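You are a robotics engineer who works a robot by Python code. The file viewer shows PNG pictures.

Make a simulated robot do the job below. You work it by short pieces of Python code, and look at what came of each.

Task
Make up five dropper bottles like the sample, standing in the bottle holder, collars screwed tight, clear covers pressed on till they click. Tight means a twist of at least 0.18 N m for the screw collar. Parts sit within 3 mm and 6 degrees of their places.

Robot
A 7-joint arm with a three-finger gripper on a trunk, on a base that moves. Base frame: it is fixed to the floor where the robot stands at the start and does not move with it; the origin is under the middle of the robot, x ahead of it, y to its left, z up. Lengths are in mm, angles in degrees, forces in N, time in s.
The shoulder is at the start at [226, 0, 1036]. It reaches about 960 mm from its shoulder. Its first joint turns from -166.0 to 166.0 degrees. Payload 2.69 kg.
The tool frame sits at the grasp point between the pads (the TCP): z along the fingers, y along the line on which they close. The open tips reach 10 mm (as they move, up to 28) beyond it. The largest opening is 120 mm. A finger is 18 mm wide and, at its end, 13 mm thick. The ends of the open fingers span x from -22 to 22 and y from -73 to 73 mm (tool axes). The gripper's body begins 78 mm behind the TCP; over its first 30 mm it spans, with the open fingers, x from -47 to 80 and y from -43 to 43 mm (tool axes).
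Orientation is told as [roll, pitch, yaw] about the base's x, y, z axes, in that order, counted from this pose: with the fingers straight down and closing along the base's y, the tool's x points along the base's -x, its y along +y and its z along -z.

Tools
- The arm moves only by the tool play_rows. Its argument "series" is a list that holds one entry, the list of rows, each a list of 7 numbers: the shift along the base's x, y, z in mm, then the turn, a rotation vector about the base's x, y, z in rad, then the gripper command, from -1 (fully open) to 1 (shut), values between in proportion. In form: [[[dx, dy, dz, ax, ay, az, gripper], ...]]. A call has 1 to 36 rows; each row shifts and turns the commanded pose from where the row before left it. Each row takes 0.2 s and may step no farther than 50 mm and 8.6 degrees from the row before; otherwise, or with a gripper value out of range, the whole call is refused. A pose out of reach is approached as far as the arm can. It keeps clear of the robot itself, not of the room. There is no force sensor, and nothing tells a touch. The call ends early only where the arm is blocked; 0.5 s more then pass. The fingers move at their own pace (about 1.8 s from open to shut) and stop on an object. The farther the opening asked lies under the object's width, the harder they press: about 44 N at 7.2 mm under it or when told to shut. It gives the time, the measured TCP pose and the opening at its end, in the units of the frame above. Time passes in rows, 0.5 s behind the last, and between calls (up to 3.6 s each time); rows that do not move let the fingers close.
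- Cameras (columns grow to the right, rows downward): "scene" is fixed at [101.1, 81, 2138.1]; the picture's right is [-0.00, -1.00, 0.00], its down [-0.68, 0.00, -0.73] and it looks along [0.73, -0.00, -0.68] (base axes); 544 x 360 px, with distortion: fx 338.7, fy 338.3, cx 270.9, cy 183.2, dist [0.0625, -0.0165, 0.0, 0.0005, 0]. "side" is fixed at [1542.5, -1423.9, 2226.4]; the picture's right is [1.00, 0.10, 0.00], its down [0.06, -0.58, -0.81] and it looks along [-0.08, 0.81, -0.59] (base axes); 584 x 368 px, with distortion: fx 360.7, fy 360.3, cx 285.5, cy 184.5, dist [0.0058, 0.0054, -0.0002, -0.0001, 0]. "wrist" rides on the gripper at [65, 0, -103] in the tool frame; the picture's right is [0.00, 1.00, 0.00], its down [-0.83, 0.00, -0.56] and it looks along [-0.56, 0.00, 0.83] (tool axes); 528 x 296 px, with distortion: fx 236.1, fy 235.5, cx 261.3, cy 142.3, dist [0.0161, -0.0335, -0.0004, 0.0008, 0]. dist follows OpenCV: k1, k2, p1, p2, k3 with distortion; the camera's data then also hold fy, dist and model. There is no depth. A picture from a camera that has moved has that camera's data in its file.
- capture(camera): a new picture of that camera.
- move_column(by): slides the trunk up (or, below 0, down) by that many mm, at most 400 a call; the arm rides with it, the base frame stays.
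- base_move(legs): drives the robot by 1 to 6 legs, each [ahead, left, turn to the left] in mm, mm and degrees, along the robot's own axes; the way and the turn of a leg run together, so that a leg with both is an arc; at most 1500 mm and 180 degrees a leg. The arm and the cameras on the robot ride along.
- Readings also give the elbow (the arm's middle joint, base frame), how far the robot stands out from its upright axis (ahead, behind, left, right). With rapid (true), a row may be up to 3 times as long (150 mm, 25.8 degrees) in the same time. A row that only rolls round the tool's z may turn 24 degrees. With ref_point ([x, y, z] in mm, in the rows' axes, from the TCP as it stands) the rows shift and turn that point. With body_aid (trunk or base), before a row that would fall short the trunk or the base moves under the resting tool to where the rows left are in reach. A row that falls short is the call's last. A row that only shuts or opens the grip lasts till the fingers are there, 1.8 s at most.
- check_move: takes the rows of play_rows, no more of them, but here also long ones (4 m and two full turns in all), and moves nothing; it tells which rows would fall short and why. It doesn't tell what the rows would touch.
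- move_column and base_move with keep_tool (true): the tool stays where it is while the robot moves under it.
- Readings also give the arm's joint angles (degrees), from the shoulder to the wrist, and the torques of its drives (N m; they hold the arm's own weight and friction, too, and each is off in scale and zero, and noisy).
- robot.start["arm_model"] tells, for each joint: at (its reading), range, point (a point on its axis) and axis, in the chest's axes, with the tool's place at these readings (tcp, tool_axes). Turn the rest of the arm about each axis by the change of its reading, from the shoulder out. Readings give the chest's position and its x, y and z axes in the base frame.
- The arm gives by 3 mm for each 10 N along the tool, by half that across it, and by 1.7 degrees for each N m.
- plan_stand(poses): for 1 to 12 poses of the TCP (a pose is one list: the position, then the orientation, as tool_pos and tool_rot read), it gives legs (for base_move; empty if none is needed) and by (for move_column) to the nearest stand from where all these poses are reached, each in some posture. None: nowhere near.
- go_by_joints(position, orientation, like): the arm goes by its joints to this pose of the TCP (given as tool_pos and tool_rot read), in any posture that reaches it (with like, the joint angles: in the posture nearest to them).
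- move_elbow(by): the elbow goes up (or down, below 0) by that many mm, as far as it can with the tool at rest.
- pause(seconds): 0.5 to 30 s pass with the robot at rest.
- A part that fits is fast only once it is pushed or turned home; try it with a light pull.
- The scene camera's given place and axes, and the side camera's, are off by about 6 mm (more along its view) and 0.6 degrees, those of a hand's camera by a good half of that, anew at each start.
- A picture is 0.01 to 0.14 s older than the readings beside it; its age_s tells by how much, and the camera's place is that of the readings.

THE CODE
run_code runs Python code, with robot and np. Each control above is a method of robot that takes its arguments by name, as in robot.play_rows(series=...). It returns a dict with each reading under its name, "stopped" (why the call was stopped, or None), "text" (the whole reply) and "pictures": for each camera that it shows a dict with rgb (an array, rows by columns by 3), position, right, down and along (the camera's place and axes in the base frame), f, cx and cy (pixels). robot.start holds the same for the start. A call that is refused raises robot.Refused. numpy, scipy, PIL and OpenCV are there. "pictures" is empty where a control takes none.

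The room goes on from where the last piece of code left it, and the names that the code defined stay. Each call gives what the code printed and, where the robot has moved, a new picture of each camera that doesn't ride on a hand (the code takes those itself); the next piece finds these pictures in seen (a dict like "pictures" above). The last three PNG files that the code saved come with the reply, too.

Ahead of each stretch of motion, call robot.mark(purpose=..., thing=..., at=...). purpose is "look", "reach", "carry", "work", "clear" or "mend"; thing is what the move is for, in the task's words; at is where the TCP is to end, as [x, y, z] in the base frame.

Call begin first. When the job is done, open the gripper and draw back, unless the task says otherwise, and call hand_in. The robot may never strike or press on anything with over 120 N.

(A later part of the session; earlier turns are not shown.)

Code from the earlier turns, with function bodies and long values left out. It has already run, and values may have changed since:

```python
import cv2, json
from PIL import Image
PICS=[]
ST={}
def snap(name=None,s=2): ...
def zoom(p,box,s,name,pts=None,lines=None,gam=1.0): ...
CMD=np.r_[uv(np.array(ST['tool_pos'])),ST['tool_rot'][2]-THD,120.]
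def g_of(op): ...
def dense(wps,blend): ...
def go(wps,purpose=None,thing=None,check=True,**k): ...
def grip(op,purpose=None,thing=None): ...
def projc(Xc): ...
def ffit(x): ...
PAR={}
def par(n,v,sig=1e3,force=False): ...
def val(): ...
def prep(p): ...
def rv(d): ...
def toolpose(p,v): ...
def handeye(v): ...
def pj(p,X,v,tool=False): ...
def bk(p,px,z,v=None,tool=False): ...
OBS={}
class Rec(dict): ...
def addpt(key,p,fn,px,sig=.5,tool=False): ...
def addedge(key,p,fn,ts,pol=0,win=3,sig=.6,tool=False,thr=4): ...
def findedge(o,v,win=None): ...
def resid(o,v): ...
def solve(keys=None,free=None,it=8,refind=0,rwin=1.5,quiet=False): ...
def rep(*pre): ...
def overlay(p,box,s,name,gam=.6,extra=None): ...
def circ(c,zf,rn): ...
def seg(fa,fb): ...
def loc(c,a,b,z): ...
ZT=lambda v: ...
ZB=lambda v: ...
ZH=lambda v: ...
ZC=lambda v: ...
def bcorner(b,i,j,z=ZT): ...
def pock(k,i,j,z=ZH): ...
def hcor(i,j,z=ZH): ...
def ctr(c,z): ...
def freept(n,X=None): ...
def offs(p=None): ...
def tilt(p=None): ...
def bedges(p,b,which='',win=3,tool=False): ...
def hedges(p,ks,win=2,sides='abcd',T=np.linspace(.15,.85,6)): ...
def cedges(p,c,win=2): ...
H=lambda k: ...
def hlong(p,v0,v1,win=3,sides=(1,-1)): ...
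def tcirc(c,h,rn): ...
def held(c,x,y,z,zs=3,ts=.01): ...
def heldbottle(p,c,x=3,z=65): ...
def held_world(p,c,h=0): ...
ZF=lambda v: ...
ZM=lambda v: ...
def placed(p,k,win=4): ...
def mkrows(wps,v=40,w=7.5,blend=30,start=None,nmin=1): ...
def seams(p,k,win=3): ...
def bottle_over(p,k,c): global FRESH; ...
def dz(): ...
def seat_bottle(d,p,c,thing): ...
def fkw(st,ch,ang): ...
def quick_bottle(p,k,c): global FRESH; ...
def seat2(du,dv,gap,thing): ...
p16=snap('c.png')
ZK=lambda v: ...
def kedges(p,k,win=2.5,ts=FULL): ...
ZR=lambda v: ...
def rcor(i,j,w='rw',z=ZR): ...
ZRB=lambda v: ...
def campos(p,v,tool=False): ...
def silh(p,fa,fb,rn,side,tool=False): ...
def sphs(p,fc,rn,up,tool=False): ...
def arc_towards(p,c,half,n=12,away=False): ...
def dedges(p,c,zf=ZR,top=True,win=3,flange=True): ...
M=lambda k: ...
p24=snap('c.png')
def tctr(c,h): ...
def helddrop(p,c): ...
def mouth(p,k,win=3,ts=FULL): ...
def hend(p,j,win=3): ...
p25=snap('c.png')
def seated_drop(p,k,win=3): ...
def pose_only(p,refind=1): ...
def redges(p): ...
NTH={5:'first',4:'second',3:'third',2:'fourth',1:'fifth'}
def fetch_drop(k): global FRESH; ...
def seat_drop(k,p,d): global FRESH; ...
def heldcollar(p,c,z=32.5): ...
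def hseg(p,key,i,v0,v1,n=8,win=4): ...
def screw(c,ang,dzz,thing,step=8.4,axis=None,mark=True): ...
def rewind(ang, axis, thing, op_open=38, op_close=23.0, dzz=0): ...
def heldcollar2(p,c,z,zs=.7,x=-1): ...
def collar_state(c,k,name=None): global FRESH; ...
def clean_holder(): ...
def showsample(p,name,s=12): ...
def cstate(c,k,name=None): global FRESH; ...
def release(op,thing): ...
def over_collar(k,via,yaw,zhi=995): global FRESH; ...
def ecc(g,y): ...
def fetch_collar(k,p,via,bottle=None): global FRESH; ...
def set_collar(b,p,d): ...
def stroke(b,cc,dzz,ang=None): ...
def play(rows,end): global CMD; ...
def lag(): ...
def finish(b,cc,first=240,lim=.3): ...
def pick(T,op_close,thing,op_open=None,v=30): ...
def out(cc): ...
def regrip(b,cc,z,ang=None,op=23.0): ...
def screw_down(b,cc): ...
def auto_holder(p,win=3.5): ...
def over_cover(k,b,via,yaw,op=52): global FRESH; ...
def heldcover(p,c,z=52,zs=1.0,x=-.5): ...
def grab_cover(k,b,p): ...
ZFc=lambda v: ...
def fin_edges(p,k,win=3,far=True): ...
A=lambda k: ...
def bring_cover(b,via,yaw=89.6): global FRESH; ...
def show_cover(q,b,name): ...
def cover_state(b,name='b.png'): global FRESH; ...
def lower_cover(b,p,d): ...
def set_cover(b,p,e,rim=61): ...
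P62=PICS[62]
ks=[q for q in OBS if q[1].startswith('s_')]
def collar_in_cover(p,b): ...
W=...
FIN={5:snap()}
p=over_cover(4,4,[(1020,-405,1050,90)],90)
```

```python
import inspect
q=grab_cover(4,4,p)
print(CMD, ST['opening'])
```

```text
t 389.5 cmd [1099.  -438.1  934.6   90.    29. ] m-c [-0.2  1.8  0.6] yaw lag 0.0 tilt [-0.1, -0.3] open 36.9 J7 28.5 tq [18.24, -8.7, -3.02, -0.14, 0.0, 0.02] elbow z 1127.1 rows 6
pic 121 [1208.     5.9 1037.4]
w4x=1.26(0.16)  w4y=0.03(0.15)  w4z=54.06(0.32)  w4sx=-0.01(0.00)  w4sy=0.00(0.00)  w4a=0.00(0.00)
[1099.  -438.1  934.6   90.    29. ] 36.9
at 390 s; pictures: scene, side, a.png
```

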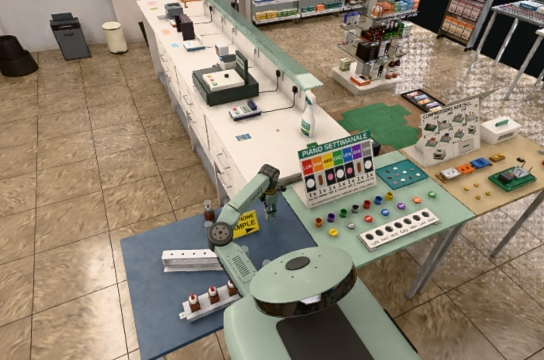

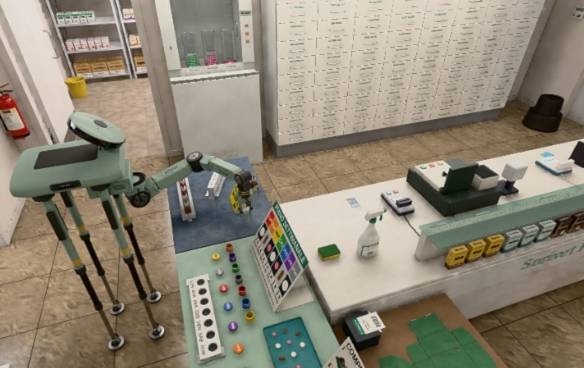

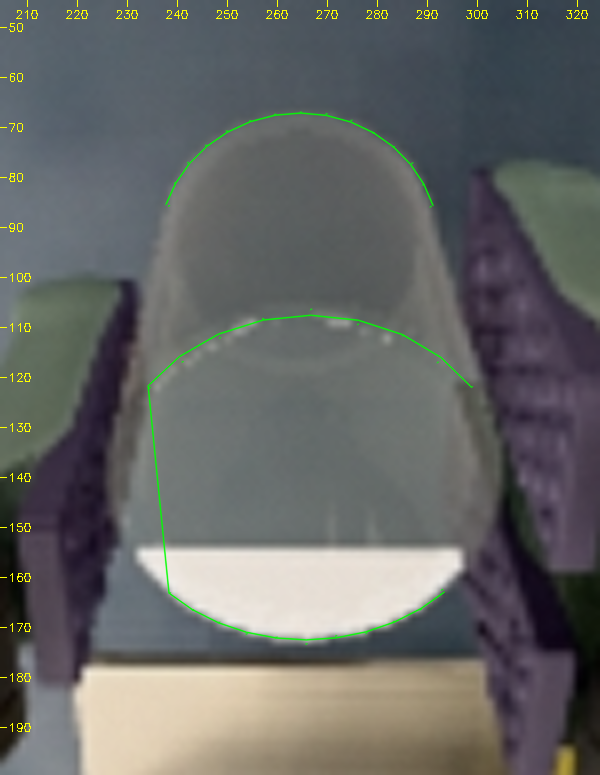

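```python
p,d=bring_cover(4,[(1020,-395,1076,90)])
```

```text
t 392.7 cmd [ 796.8 -209.8 1062.4   89.6   29. ] m-c [ 0.1 -0.5 -1.3] yaw lag -0.1 tilt [-0.2, -0.4] open 36.9 J7 20.8 tq [8.61, -4.89, -6.59, -0.18, -0.01, 0.04] elbow z 1176.1 rows 14
pic 122 [ 837.8   83.8 1162.8]
need [   0.    -0.1 -119.7] offs [-0.2 -0.3 -1.2 -0.2] tilt [0.2 0.4]
at 393 s; pictures: scene, side, c.png, b.png
```

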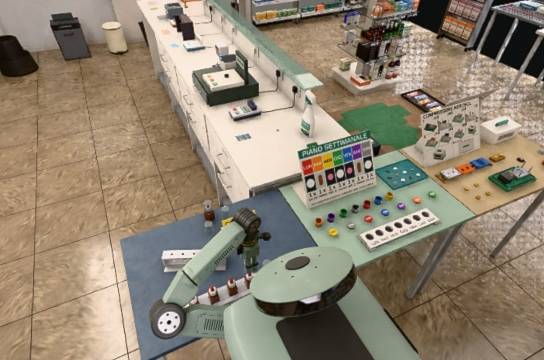

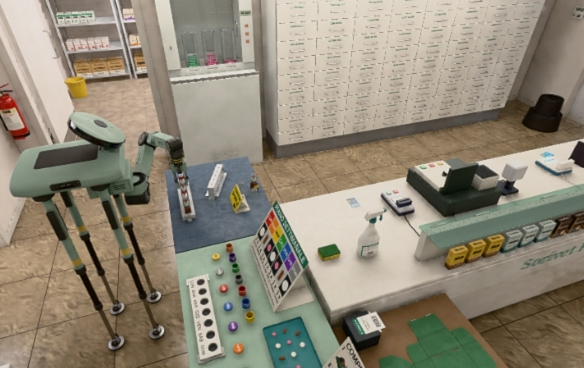

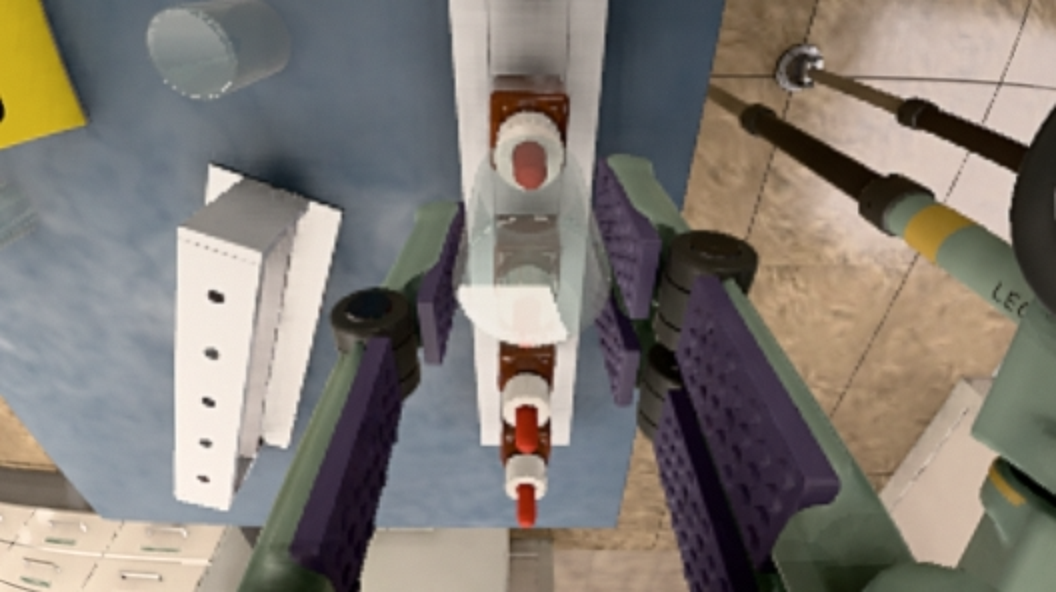

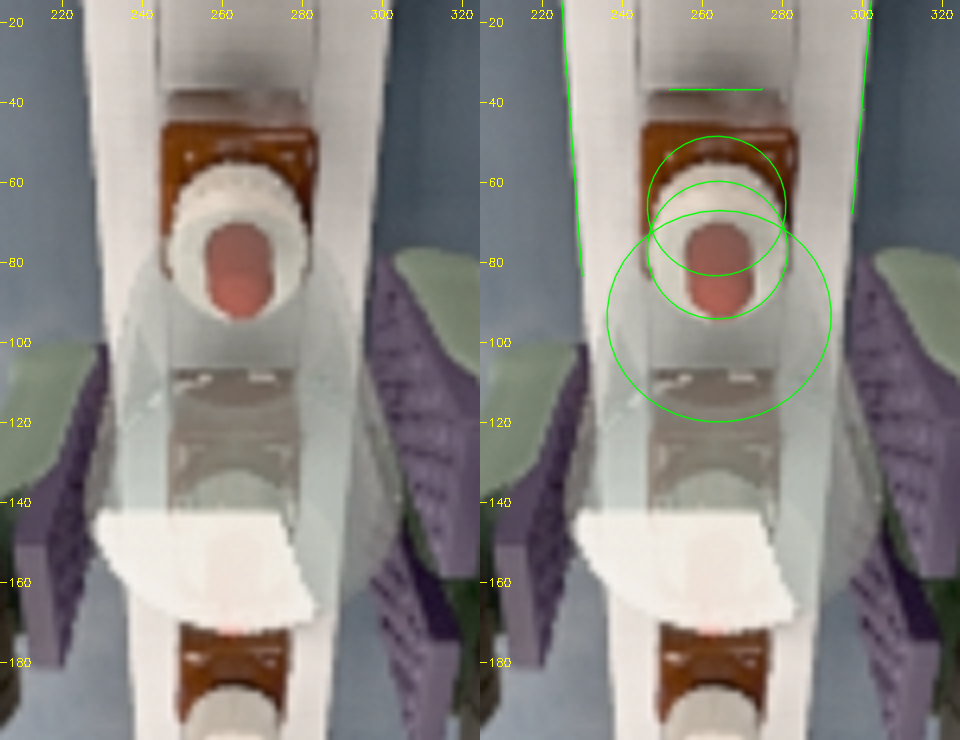

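```python
p,e=lower_cover(4,p,d)
if np.hypot(*e[:2])<1.5:
    p,e=set_cover(4,p,e)
    collar_in_cover(p,4)
print(CMD,ST['tool_pos'])
```

```text
t 394.2 cmd [ 796.8 -209.9 1012.9   89.6   29. ] m-c [-0.4  2.  -1. ] yaw lag -0.1 tilt [-0.2, -0.3] open 36.9 J7 19.7 tq [8.79, -5.43, -6.41, -0.11, -0.04, 0.02] elbow z 1152.8 rows 6
pic 123 [ 837.6   85.1 1113.5]
  need [ 0.1 -1. ] rim above base 70.3 offs [-0.3  0.8 -1.2 -0.2]
t 395.3 cmd [ 796.9 -210.8 1003.1   89.6   29. ] m-c [0.7 2.6 4.7] yaw lag 0.0 tilt [0.0, 0.3] open 36.9 J7 19.8 tq [7.8, -1.06, -1.73, 0.01, -0.19, 0.06] elbow z 1150.0 rows 4
pic 124 [ 837.5   85.9 1110.5]
  need [-0.4 -0.7] rim above base 66.6 offs [ 0.5  2.   4.9 -0. ]
  collar bottom above rim 0.85 ecc 0.16 0.44
[ 796.9 -210.8 1003.1   89.6   29. ] [811.4, 145.5, 1007.8]
at 395 s; pictures: scene, side, b.png
```

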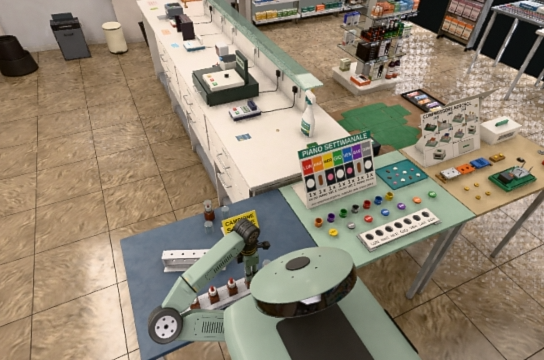

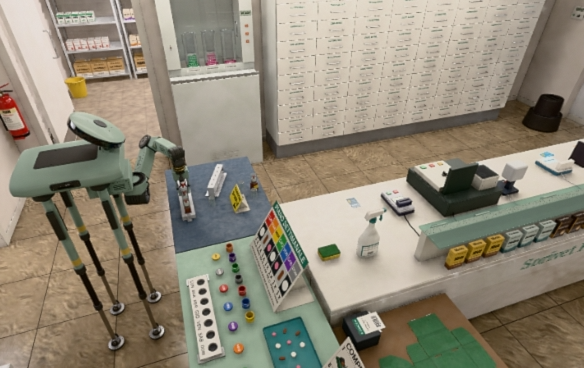

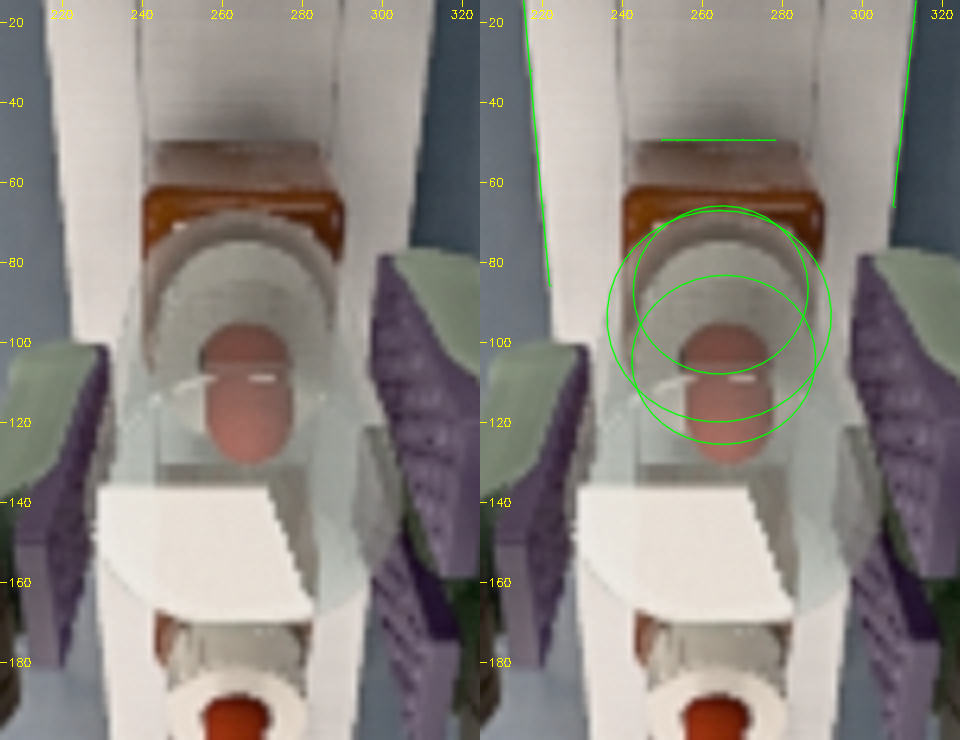

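```python
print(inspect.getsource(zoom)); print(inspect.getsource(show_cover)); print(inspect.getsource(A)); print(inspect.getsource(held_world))
from PIL import Image
def big(p,box=(228,52,304,135),s=10):
    im=Image.fromarray(p['rgb']).crop(box).resize(((box[2]-box[0])*s,(box[3]-box[1])*s),Image.BICUBIC)
    a=np.asarray(im).astype(float); lo,hi=np.percentile(a,[1,97]); return np.clip((a-lo)/(hi-lo)*255,0,255).astype(np.uint8)
Image.fromarray(np.hstack([big(PICS[123]),big(PICS[124])])).save('a.png')
for i in range(108,121):
    print(i,np.round(PICS[i]['st']['cmd'],1))
print({k:round(x,2) for k,x in val().items() if not k.startswith('p') and not k.startswith('z')})
```

```text
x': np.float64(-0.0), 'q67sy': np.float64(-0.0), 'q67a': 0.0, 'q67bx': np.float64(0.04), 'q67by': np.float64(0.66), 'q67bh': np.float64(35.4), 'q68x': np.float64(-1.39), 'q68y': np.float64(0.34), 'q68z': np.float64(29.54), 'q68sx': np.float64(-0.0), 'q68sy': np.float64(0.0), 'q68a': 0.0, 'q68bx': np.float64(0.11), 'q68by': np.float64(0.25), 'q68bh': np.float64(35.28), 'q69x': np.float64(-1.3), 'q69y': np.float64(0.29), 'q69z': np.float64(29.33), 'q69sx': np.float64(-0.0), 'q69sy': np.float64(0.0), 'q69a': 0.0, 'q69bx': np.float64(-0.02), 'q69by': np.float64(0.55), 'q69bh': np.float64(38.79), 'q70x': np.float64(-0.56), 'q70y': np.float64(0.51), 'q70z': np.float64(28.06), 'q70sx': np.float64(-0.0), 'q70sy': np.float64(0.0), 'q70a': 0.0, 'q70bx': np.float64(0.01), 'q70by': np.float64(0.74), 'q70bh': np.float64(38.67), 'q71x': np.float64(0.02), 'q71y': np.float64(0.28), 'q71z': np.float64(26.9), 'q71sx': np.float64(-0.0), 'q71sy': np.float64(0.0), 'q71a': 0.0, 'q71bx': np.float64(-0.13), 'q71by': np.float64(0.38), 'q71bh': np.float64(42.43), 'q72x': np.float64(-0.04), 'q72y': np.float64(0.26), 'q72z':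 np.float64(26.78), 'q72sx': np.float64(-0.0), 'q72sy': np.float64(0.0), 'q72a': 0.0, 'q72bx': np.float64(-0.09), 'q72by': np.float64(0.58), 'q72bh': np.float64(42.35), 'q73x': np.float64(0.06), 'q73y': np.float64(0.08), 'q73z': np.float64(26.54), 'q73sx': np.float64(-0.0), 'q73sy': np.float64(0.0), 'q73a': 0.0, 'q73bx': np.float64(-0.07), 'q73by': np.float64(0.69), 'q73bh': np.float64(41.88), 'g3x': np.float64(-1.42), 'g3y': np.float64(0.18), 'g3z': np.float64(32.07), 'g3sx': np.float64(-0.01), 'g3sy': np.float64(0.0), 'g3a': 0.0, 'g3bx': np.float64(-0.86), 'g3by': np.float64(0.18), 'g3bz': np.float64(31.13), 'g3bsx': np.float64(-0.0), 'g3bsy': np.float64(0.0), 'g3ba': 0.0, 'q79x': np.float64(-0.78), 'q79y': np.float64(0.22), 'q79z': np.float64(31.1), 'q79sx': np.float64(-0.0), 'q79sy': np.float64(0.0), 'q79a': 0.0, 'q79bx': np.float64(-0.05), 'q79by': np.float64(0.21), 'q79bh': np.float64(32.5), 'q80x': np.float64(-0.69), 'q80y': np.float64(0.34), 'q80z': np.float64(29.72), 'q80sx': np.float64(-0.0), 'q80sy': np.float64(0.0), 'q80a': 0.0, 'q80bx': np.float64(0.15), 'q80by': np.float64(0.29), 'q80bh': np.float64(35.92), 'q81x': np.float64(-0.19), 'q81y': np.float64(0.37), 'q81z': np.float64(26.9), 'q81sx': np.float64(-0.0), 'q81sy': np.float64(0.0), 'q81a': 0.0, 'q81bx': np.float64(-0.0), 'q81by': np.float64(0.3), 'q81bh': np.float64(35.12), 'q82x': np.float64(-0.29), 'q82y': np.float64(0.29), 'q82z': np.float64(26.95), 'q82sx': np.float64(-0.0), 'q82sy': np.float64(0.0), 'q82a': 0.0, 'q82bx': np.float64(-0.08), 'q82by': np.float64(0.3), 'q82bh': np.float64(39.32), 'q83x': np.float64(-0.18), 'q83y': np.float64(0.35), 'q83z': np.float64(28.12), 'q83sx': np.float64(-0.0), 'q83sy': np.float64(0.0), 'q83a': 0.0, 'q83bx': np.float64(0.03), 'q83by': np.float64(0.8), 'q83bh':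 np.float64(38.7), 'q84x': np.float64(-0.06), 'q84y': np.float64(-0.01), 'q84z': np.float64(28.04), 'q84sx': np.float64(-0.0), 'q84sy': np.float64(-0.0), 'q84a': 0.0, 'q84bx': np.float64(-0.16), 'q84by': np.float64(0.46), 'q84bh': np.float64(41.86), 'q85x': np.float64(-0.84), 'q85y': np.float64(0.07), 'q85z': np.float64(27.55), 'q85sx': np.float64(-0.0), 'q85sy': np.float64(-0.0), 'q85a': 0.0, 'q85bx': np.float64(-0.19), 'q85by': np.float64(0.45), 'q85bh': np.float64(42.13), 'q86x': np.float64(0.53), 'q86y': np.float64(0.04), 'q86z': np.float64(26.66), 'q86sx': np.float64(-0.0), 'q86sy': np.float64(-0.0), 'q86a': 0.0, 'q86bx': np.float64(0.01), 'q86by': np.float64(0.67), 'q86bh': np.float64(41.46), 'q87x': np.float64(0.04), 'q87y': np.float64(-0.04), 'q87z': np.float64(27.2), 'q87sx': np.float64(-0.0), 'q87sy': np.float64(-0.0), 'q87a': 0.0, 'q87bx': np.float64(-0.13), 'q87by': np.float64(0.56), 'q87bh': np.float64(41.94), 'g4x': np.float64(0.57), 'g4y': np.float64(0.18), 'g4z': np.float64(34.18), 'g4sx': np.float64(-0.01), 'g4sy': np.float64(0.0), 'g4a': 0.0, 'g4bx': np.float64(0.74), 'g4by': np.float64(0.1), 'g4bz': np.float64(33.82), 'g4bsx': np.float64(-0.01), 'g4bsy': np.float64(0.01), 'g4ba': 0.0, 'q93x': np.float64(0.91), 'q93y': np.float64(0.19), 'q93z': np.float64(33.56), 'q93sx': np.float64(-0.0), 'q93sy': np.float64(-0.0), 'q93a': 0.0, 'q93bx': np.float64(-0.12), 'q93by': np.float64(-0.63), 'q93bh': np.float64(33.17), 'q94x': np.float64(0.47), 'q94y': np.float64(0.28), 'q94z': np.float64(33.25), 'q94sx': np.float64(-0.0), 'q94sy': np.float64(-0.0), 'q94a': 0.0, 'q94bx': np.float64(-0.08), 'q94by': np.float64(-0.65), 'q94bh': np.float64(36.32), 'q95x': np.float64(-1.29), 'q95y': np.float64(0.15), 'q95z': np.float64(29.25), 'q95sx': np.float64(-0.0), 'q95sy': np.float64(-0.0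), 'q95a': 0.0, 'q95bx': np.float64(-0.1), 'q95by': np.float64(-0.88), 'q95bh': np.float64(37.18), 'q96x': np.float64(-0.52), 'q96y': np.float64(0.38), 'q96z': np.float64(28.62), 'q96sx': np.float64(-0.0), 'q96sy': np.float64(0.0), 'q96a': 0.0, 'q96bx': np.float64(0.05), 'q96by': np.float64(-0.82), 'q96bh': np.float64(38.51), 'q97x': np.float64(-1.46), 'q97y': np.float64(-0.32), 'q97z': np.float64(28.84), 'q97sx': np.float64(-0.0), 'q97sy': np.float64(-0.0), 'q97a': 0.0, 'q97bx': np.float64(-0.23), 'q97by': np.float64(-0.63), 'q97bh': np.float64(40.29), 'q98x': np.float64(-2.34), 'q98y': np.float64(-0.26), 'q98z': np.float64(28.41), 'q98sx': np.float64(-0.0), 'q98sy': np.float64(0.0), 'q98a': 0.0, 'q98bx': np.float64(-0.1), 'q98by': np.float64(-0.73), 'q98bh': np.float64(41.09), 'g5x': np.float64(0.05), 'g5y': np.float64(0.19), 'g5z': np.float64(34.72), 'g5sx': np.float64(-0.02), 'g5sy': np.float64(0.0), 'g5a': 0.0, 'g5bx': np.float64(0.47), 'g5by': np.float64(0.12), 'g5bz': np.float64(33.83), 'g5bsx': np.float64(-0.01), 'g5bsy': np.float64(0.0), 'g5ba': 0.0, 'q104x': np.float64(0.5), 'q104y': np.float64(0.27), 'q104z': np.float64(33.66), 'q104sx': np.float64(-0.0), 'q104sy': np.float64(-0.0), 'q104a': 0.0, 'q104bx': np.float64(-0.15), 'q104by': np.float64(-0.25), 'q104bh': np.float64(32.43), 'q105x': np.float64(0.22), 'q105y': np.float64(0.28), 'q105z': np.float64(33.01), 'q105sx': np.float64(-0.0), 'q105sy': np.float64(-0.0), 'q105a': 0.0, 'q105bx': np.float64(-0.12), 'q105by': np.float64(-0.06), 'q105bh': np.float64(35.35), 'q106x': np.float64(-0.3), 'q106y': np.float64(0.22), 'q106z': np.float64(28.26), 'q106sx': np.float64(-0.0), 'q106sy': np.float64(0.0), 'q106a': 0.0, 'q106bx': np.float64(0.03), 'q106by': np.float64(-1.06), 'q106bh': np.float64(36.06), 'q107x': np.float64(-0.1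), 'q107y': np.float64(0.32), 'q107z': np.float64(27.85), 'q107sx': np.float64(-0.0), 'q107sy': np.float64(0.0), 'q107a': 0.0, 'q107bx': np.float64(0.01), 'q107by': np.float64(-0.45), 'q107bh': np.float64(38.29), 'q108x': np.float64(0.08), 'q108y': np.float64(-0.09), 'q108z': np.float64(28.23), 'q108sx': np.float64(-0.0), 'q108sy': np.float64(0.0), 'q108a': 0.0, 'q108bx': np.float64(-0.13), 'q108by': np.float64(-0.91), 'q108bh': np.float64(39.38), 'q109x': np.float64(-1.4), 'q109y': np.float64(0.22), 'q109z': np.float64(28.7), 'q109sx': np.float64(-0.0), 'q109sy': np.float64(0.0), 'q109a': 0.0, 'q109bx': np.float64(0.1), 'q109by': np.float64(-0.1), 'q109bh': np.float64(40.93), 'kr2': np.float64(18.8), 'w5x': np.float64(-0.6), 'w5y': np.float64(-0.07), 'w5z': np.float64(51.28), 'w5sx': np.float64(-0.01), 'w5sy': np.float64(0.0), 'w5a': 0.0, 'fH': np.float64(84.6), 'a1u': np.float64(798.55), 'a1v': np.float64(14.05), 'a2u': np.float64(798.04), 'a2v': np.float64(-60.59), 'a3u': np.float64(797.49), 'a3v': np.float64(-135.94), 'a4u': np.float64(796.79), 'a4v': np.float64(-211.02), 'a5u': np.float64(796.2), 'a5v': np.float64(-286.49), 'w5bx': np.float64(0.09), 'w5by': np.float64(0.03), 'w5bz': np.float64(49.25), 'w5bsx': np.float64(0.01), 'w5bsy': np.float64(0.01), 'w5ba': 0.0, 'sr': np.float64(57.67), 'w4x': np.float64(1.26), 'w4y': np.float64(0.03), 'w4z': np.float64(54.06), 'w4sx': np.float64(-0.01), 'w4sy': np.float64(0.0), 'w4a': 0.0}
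at 395 s; pictures: a.png
```

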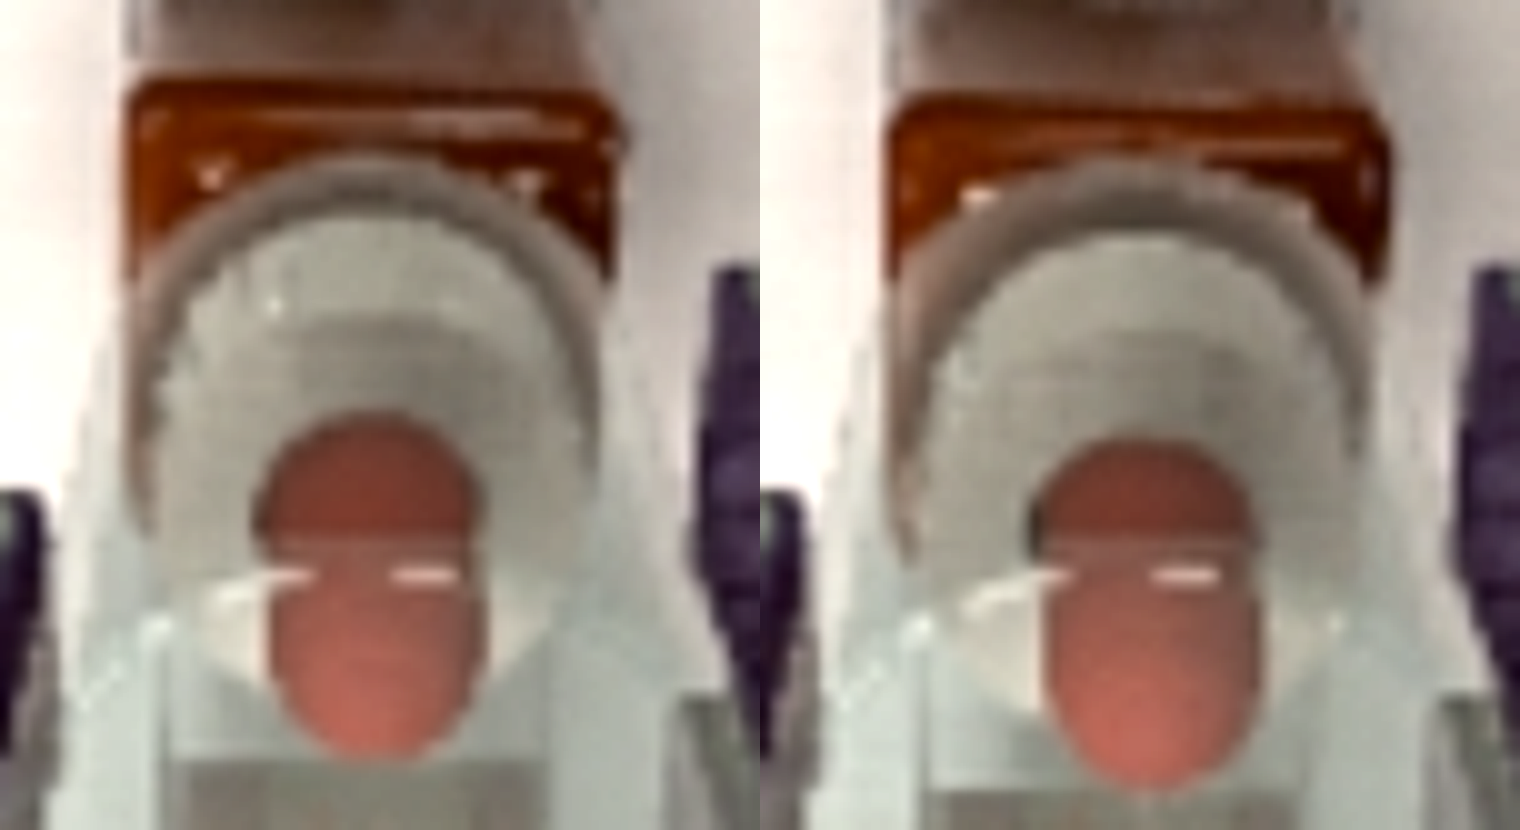

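```python
v=val()
for i in range(110,125):
    q=PICS[i]
    try:
        w='w5' if i<121 else 'w4'; b=5 if i<121 else 4
        print(i,np.round(q['st']['cmd'],1),np.round(A(b)-held_world(q,w),2),np.round(offs(q),1),tilt(q))
    except Exception as ex: print(i,ex)
print({k:round(float(x),2) for k,x in v.items() if k[0] in 'zc' or k in('kr','kH','sr','fH')})
```

```text
110 [ 796.6 -286.2  985.2  -30.    52. ] [  0.8   0.8 -43.7] [-1.7 -0.8 -2.8 -0.3] [0. 0.]
111 [1023.7 -515.7  982.    90.    52. ] [-224.5  228.   -42.7] [-2.8  0.3 -0.7 -0. ] [-0.3  0.4]
112 [1025.8 -516.5  934.5   90.    29. ] [-226.7  228.1    5.1] [-3.   1.2 -1.1 -0.3] [0.1 0.2]
113 [ 796.1 -287.1 1059.6   89.6   29. ] [   1.7   -0.9 -120. ] [-1.5  0.6 -1.1 -0.2] [-0.2  0.3]
114 [ 797.2 -287.7 1010.1   89.6   29. ] [  1.6  -0.8 -70.2] [-2.5  1.2 -1.4 -0.3] [-0.2  0.3]
115 [ 798.6 -288.4 1000.4   89.6   29. ] [ -1.1   1.5 -60.4] [-1.1 -0.4 -1.5 -0.2] [-0.2  0.3]
116 [ 797.8 -287.4  993.4   89.6   29. ] [ -0.2   0.4 -57.7] [-1.5 -0.2  2.9 -0.1] [0.  0.2]
117 [ 797.8 -287.4  986.9   89.6   29. ] [ -0.    0.2 -57.9] [-1.7 -0.   9.6 -0. ] [0.2 0.1]
118 [ 797.8 -287.4 1004.    89.6   29. ] [ -0.8  -1.1 -64.5] [-0.9  1.2 -0.9 -0.2] [-0.   0.2]
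119 'p119rx'
120 [1098.1 -436.9  982.    90.    52. ] [-300.9  148.3  -42.6] [-0.9  1.3 -0.7  0. ] [-0.1  0.3]
121 [1099.  -438.1  934.6   90.    29. ] [-302.1  226.7    6.1] [-0.1  1.5  0.7 -0. ] [0.1 0.2]
122 [ 796.8 -209.8 1062.4   89.6   29. ] [   0.    -0.1 -119.7] [-0.2 -0.3 -1.2 -0.2] [0.2 0.4]
123 [ 796.8 -209.9 1012.9   89.6   29. ] [  0.1  -1.  -70.3] [-0.3  0.8 -1.2 -0.2] [0.3 0.3]
124 [ 796.9 -210.8 1003.1   89.6   29. ] [ -0.4  -0.7 -66.6] [ 0.5  2.   4.9 -0. ] [-0.1 -0.3]
{'zt': 881.14, 'cH': 16.1, 'cro': 13.93, 'cri': 6.99, 'c1u': 1170.55, 'c1v': -14.8, 'c2u': 1225.96, 'c2v': -69.64, 'c3u': 1004.34, 'c3v': -333.67, 'c4u': 1191.41, 'c4v': -441.03, 'c5u': 1106.22, 'c5v': -515.79, 'kH': 56.36, 'kr': 18.52, 'fH': 84.6, 'sr': 57.67, 'z115h': 9.38, 'z115x': -0.16, 'z115y': 0.06, 'z116h': 11.81, 'z116x': -0.1, 'z116y': 0.06, 'z117h': 11.82, 'z117x': -0.11, 'z117y': 0.06, 'z118h': 11.93, 'z118x': -0.09, 'z118y': 0.05, 'z124h': 0.85, 'z124x': 0.16, 'z124y': 0.44}
at 395 s; pictures: none, as the robot has not moved
```

```python
go([(CMD[0],CMD[1],1008.5),(CMD[0]-.1,CMD[1]-.3,1010)],'mend',NTH[4]+' clear cover',blend=.7,v=5)
p,e=cover_state(4)
collar_in_cover(p,4)
heldcover(p,'w4b',54.06,1.0,1.26)
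```

```text
t 396.2 cmd [ 796.8 -211.1 1010.    89.6   29. ] m-c [ 0.1  0.3 -0.9] yaw lag 0.1 tilt [-0.1, -0.1] open 36.9 J7 19.4 tq [9.62, -5.07, -6.14, -0.11, -0.1, -0.03] elbow z 1154.7 rows 3
pic 125 [ 837.1   84.7 1111.7]
  need [0.1 0.1] rim above base 68.0 offs [-0.1  1.2 -0.6 -0.2]
  collar bottom above rim 0.64 ecc 0.11 0.47
w4bx=1.67(0.17)  w4by=0.24(0.17)  w4bz=53.29(0.37)  w4bsx=-0.00(0.00)  w4bsy=0.00(0.00)  w4ba=0.00(0.00)
at 396 s; pictures: scene, side, b.png
```

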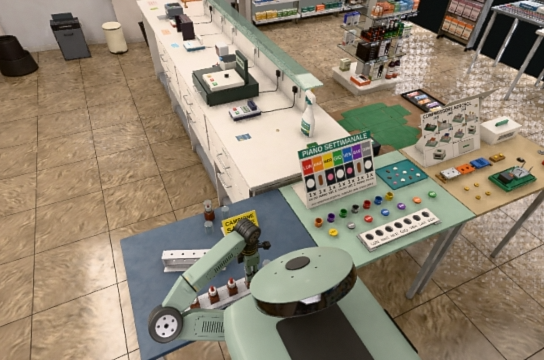

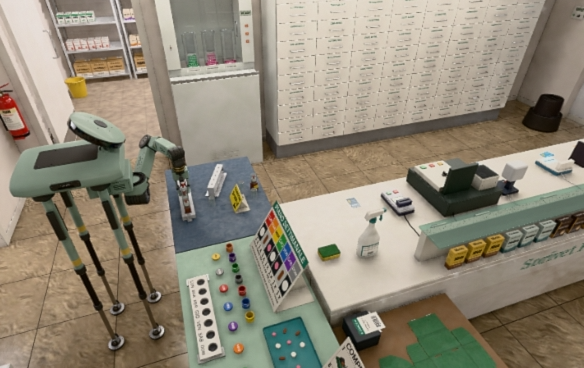

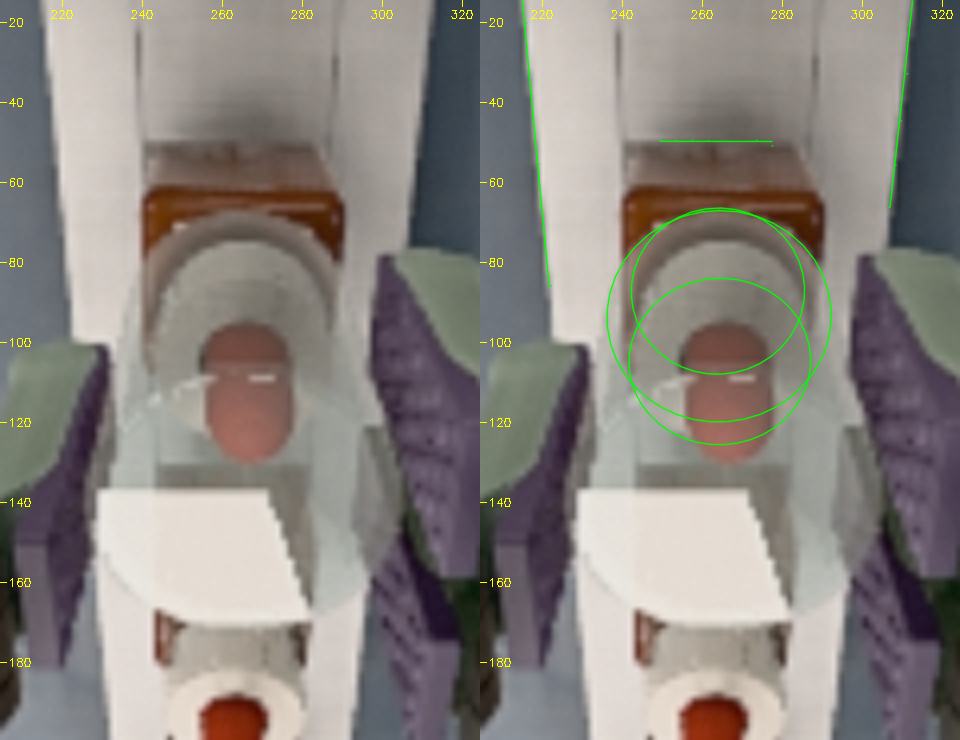

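```python
print(ZFc(val())-ZF(val()), val()['brs'])
def collar_tool(p,b,show=None):
    """collar centre in the tool frame with its height fixed by the pocket floor"""
    c=f'y{p["id"]}';v=val();R,t=toolpose(p,v)
    a=R.T@(A(b)+[0,0,v['fH']]-t)   # collar top in tool frame
    par(c+'x',a[0],2,True);par(c+'y',a[1],2,True);par(c+'z',a[2],.3,True)
    f=lambda h,rn:lambda v,t:np.c_[v[c+'x']+v[rn]*np.cos(t),v[c+'y']-v[rn]*np.sin(t),np.full(len(t),v[c+'z']+h(v))]
    addedge(c+'bot',p,f(lambda v:v['cH'],'cro'),np.linspace(-1.45,1.45,21),pol=-1,win=3,tool=True,thr=2)
    addedge(c+'ri',p,f(lambda v:0,'cri'),np.linspace(-1.5,1.5,11),pol=1,win=3,tool=True,thr=2)
    solve([q for q in OBS if q[0]==p['id'] and q[1].startswith(c)],free=lambda n:n.startswith(c),refind=2,quiet=True);v=val()
    X=np.array([v[c+k] for k in 'xyz']);W=R@X+t
    print(p['id'],'collar tool',np.round(X,2),'pred',np.round(a,2),'world-A',np.round(W-A(b),2));return X,W
for i in (113,114,115,116): collar_tool(PICS[i],5)
for i in (122,123,124,125): collar_tool(PICS[i],4)
for i in (113,114,115,116): heldcover(PICS[i],f'ww{i}',51.3,.5,-.6)
for i in (122,123,124): heldcover(PICS[i],f'ww{i}',54.06,.5,1.26)
Image.fromarray(np.hstack([big(PICS[114]),big(PICS[125])])).save('a.png')
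```

```text
84.59797517285006 15.535561288174645
113 collar tool [ 0.1 -2.1 86.6] pred [ 0.5 -1.9 86.6] world-A [ 0.1  0.4 84.6]
114 collar tool [-0.6 -1.7 36.8] pred [ 0.1 -1.6 36.8] world-A [ 0.1  0.7 84.6]
115 collar tool [-1.3  0.1 27.1] pred [-2.2  1.1 27.1] world-A [ 1.  -0.9 84.6]
116 collar tool [-1.1 -0.  24.4] pred [-1.1  0.1 24.4] world-A [ 0.1  0.  84.6]
122 collar tool [ 1.   0.3 89.2] pred [ 1.6  0.1 89.2] world-A [-0.1  0.5 84.6]
123 collar tool [ 1.9 -0.1 39.8] pred [ 2.1 -0.2 39.8] world-A [-0.1  0.3 84.6]
124 collar tool [ 1.7  0.6 36.1] pred [ 2.1  0.5 36.1] world-A [-0.1  0.3 84.5]
125 collar tool [ 1.3  0.6 37.5] pred [ 1.2 -0.1 37.4] world-A [-0.7 -0.2 84.6]
ww113x=-0.53(0.16)  ww113y=0.04(0.16)  ww113z=50.74(0.31)  ww113sx=-0.00(0.00)  ww113sy=0.00(0.00)  ww113a=0.00(0.00)
ww114x=-0.35(0.16)  ww114y=0.03(0.17)  ww114z=51.04(0.30)  ww114sx=-0.00(0.00)  ww114sy=0.00(0.00)  ww114a=0.00(0.00)
ww115x=-0.56(0.16)  ww115y=-0.10(0.15)  ww115z=51.18(0.30)  ww115sx=-0.00(0.00)  ww115sy=0.00(0.00)  ww115a=0.00(0.00)
ww116x=-0.57(0.15)  ww116y=-0.14(0.15)  ww116z=51.13(0.30)  ww116sx=-0.01(0.00)  ww116sy=0.00(0.00)  ww116a=0.00(0.00)
ww122x=1.41(0.16)  ww122y=0.18(0.16)  ww122z=53.29(0.32)  ww122sx=0.00(0.00)  ww122sy=0.00(0.00)  ww122a=0.00(0.00)
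ww123x=1.70(0.15)  ww123y=0.14(0.16)  ww123z=53.29(0.31)  ww123sx=-0.01(0.00)  ww123sy=0.01(0.00)  ww123a=0.00(0.00)
ww124x=1.60(0.16)  ww124y=0.40(0.17)  ww124z=53.56(0.32)  ww124sx=-0.00(0.00)  ww124sy=0.01(0.00)  ww124a=0.00(0.00)
at 396 s; pictures: a.png
```

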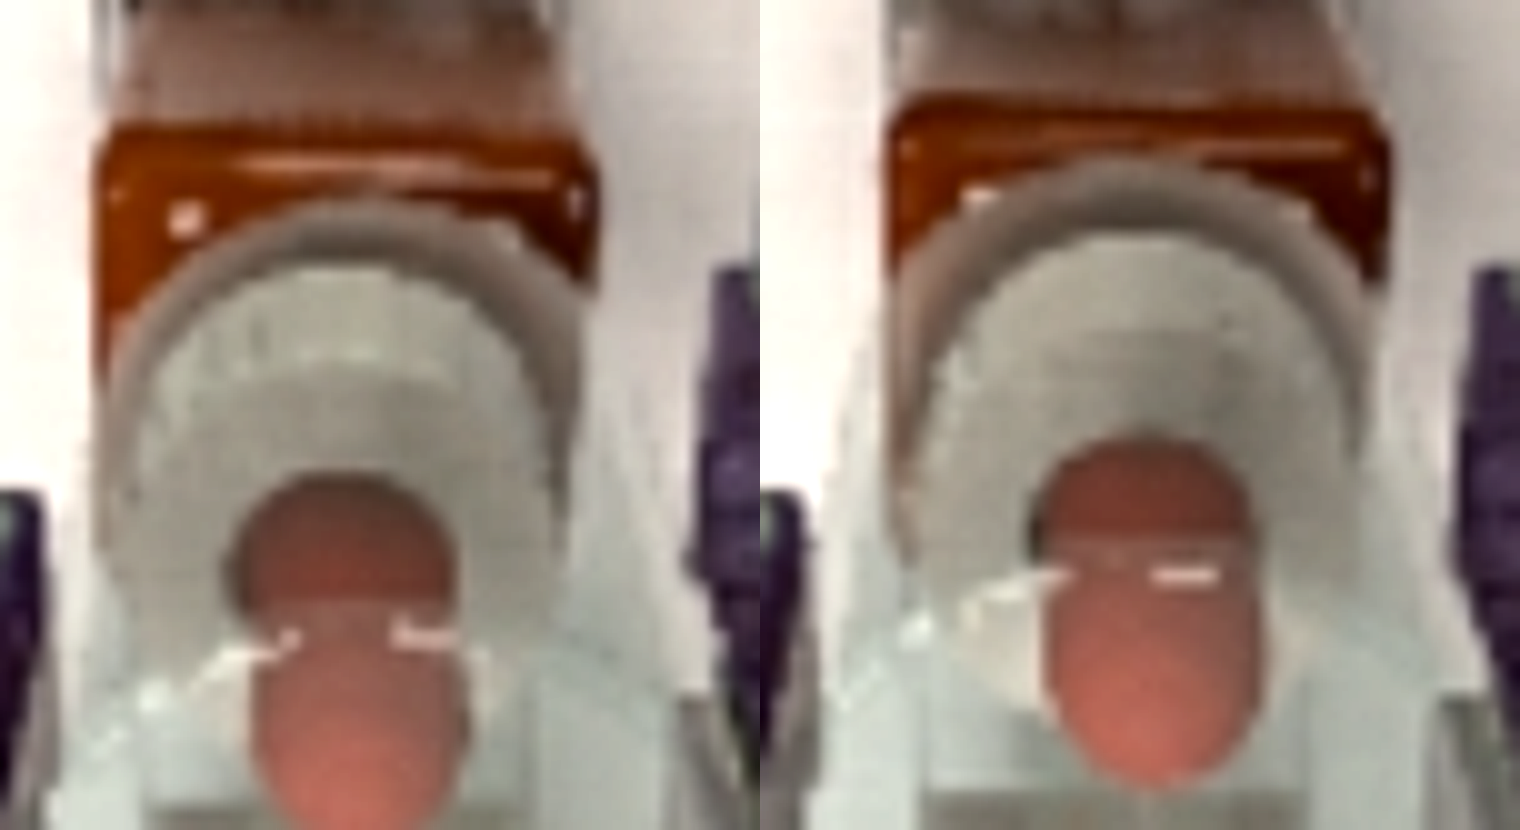

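```python
import cv2
def reg(p0,p1,box,mode=cv2.MOTION_TRANSLATION):
    g=lambda p:cv2.GaussianBlur(cv2.cvtColor(p['rgb'],cv2.COLOR_RGB2GRAY).astype(np.float32),(0,0),.8)
    a,b=g(p0),g(p1);T=a[box[1]:box[3],box[0]:box[2]]
    W=np.array([[1,0,box[0]],[0,1,box[1]]],np.float32)
    cc,W=cv2.findTransformECC(T,b,W,mode,(3,200,1e-6),None,1)
    return round(cc,3),np.round(W[:,2]-box[:2],2),np.round(W[:,:2].ravel(),3)
for n,box in dict(bulb=(252,92,282,134),shoulderL=(236,56,250,70),shoulderR=(280,56,294,70),pocket=(236,42,294,56),holderL=(208,20,232,80),next=(245,168,285,200),finger=(296,70,325,130),glint=(228,134,290,175)).items():
    print(n,reg(PICS[124],PICS[125],box)[:2],reg(PICS[123],PICS[124],box)[:2])
Image.fromarray(np.hstack([big(PICS[124],(228,40,304,135),9),big(PICS[125],(228,40,304,135),9)])).save('a.png')
zoom(FIN[4],(215,20,315,170),6,'b.png')
zoom(PICS[119],(215,20,315,170),6,'c.png')
```

```text
bulb (0.995, array([ 0.1, -0.1])) (0.946, array([1.6, 1.3]))
shoulderL (0.998, array([-0.1, -0. ])) (0.996, array([0.1, 2. ]))
shoulderR (0.998, array([-0.1,  0.2])) (0.988, array([1.2, 2.1]))
pocket (0.99, array([-0.3,  0.7])) (0.994, array([0.3, 1.8]))
holderL (0.999, array([-0. ,  2.7])) (0.999, array([-0.1,  5.4]))
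next (0.98, array([-0.4,  0.3])) (0.859, array([0.4, 4.2]))
finger (0.999, array([-0.1,  0. ])) (0.991, array([0.1, 0. ]))
glint (0.991, array([-0.1,  0.8])) (0.971, array([-0.3, -1.9]))
Traceback (most recent call last):
  File "code109", line 11, in <module>
    zoom(FIN[4],(215,20,315,170),6,'b.png')
         ~~~^^^
KeyError: 4
at 396 s; pictures: a.png
```

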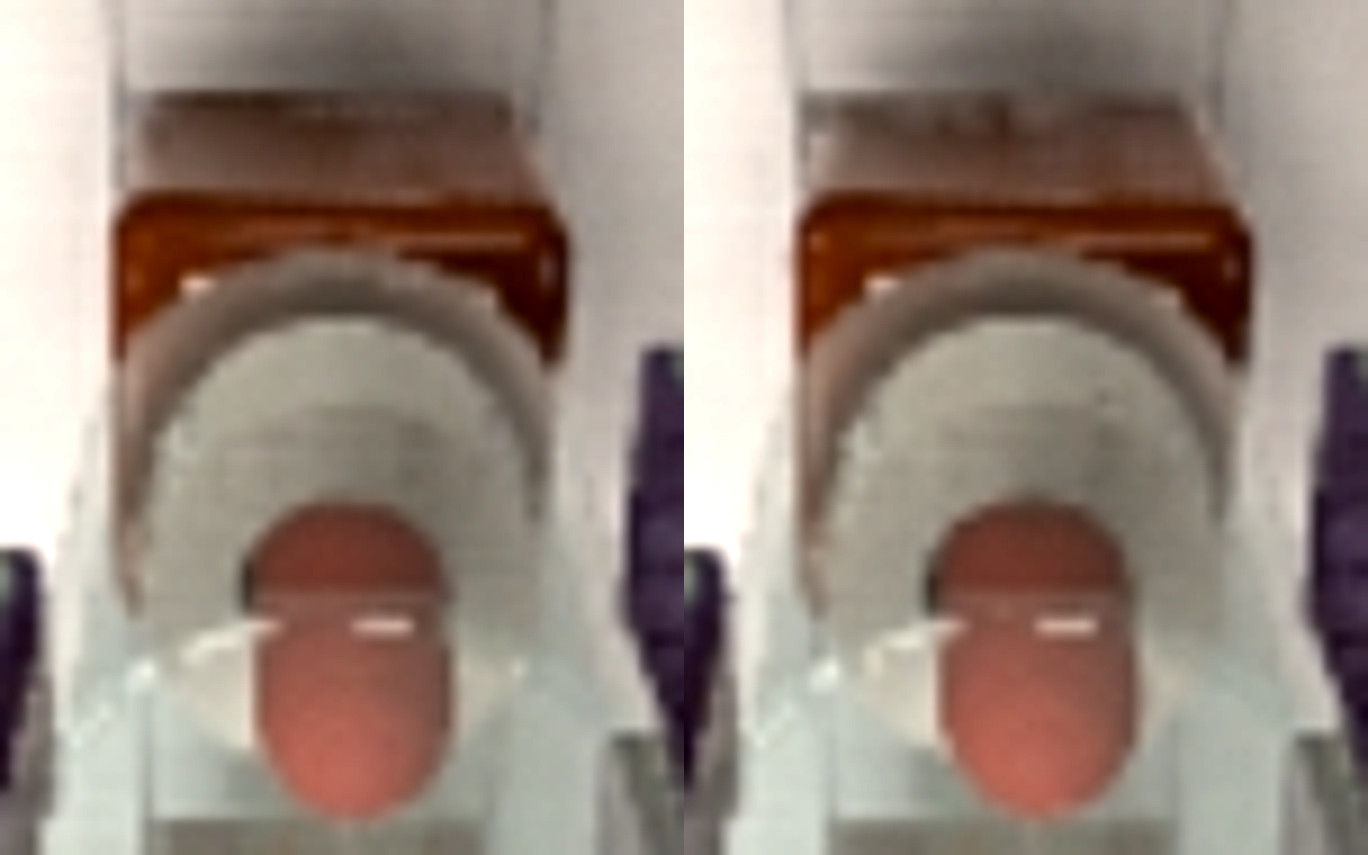

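```python
go([(CMD[0]-.3,CMD[1]-.3,1009.2),(CMD[0]-.3,CMD[1]-.3,1004.5)],'carry',NTH[4]+' clear cover',blend=.4,v=2.5)
p,e=cover_state(4)
collar_tool(p,4);heldcover(p,f'ww{p["id"]}',53.5,.5,1.6)
```

```text
t 397.0 cmd [ 796.5 -211.4 1004.5   89.6   29. ] m-c [-0.6  1.   4.5] yaw lag 0.0 tilt [-0.5, -0.1] open 36.9 J7 19.3 tq [8.5, -2.76, -4.25, -0.31, -0.14, 0.07] elbow z 1154.7 rows 4
pic 126 [ 836.7   83.6 1110.8]
  need [0.8 0. ] rim above base 67.5 offs [-0.9  1.5  4.4 -0.1]
126 collar tool [ 0.4 -1.3 36.9] pred [ 1.2 -0.9 36.9] world-A [ 0.4  0.8 84.6]
ww126x=1.88(0.17)  ww126y=0.33(0.16)  ww126z=52.95(0.31)  ww126sx=-0.00(0.00)  ww126sy=0.00(0.00)  ww126a=0.00(0.00)
at 397 s; pictures: scene, side, b.png
```

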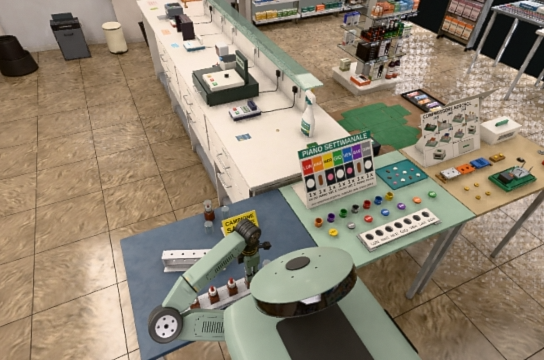

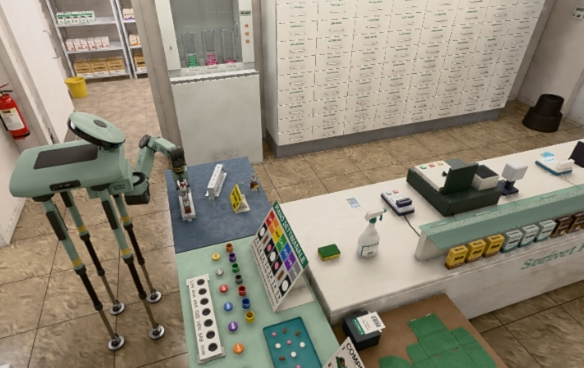

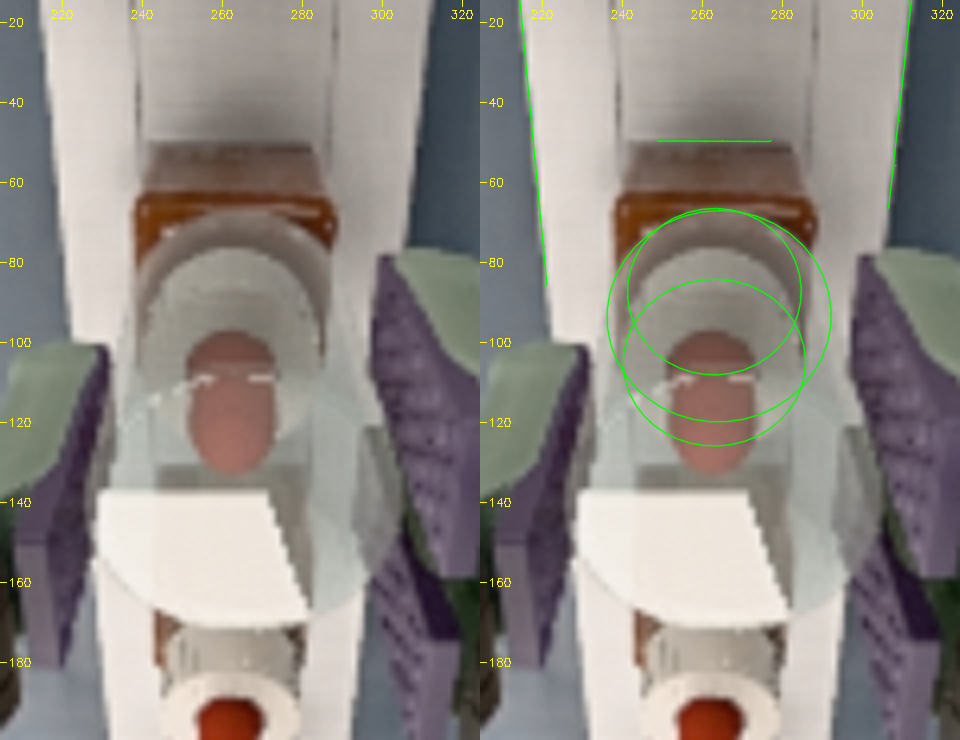

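```python
def sheet(ids,name,cols=5,s=.6):
    ims=[]
    for i in ids:
        a=cv2.resize(PICS[i]['rgb'],None,fx=s,fy=s,interpolation=cv2.INTER_AREA).copy();cv2.putText(a,str(i),(3,14),0,.5,(255,255,0),1);ims.append(a)
    while len(ims)%cols: ims.append(ims[0]*0)
    Image.fromarray(np.vstack([np.hstack(ims[k:k+cols]) for k in range(0,len(ims),cols)])).save(name)
sheet(range(0,30),'a.png');sheet(range(30,60),'b.png')
q=snap();print(reg(PICS[126],q,(252,92,282,134))[:2],reg(PICS[126],q,(236,42,294,56))[:2])
print({k:round(float(x),2) for k,x in val().items() if k[0]=='b' and not k[1].isdigit()})
```

```text
pic 127 [ 836.7   83.6 1110.8]
(1.0, array([0., 0.])) (1.0, array([-0., -0.]))
{'bH': 80.6, 'bw': 17.32, 'bri': 5.96, 'bro': 9.73, 'bh': 55.0, 'brs': 15.54, 'bhs': 66.73, 'bw2': 17.06}
at 397 s; pictures: a.png, b.png
```

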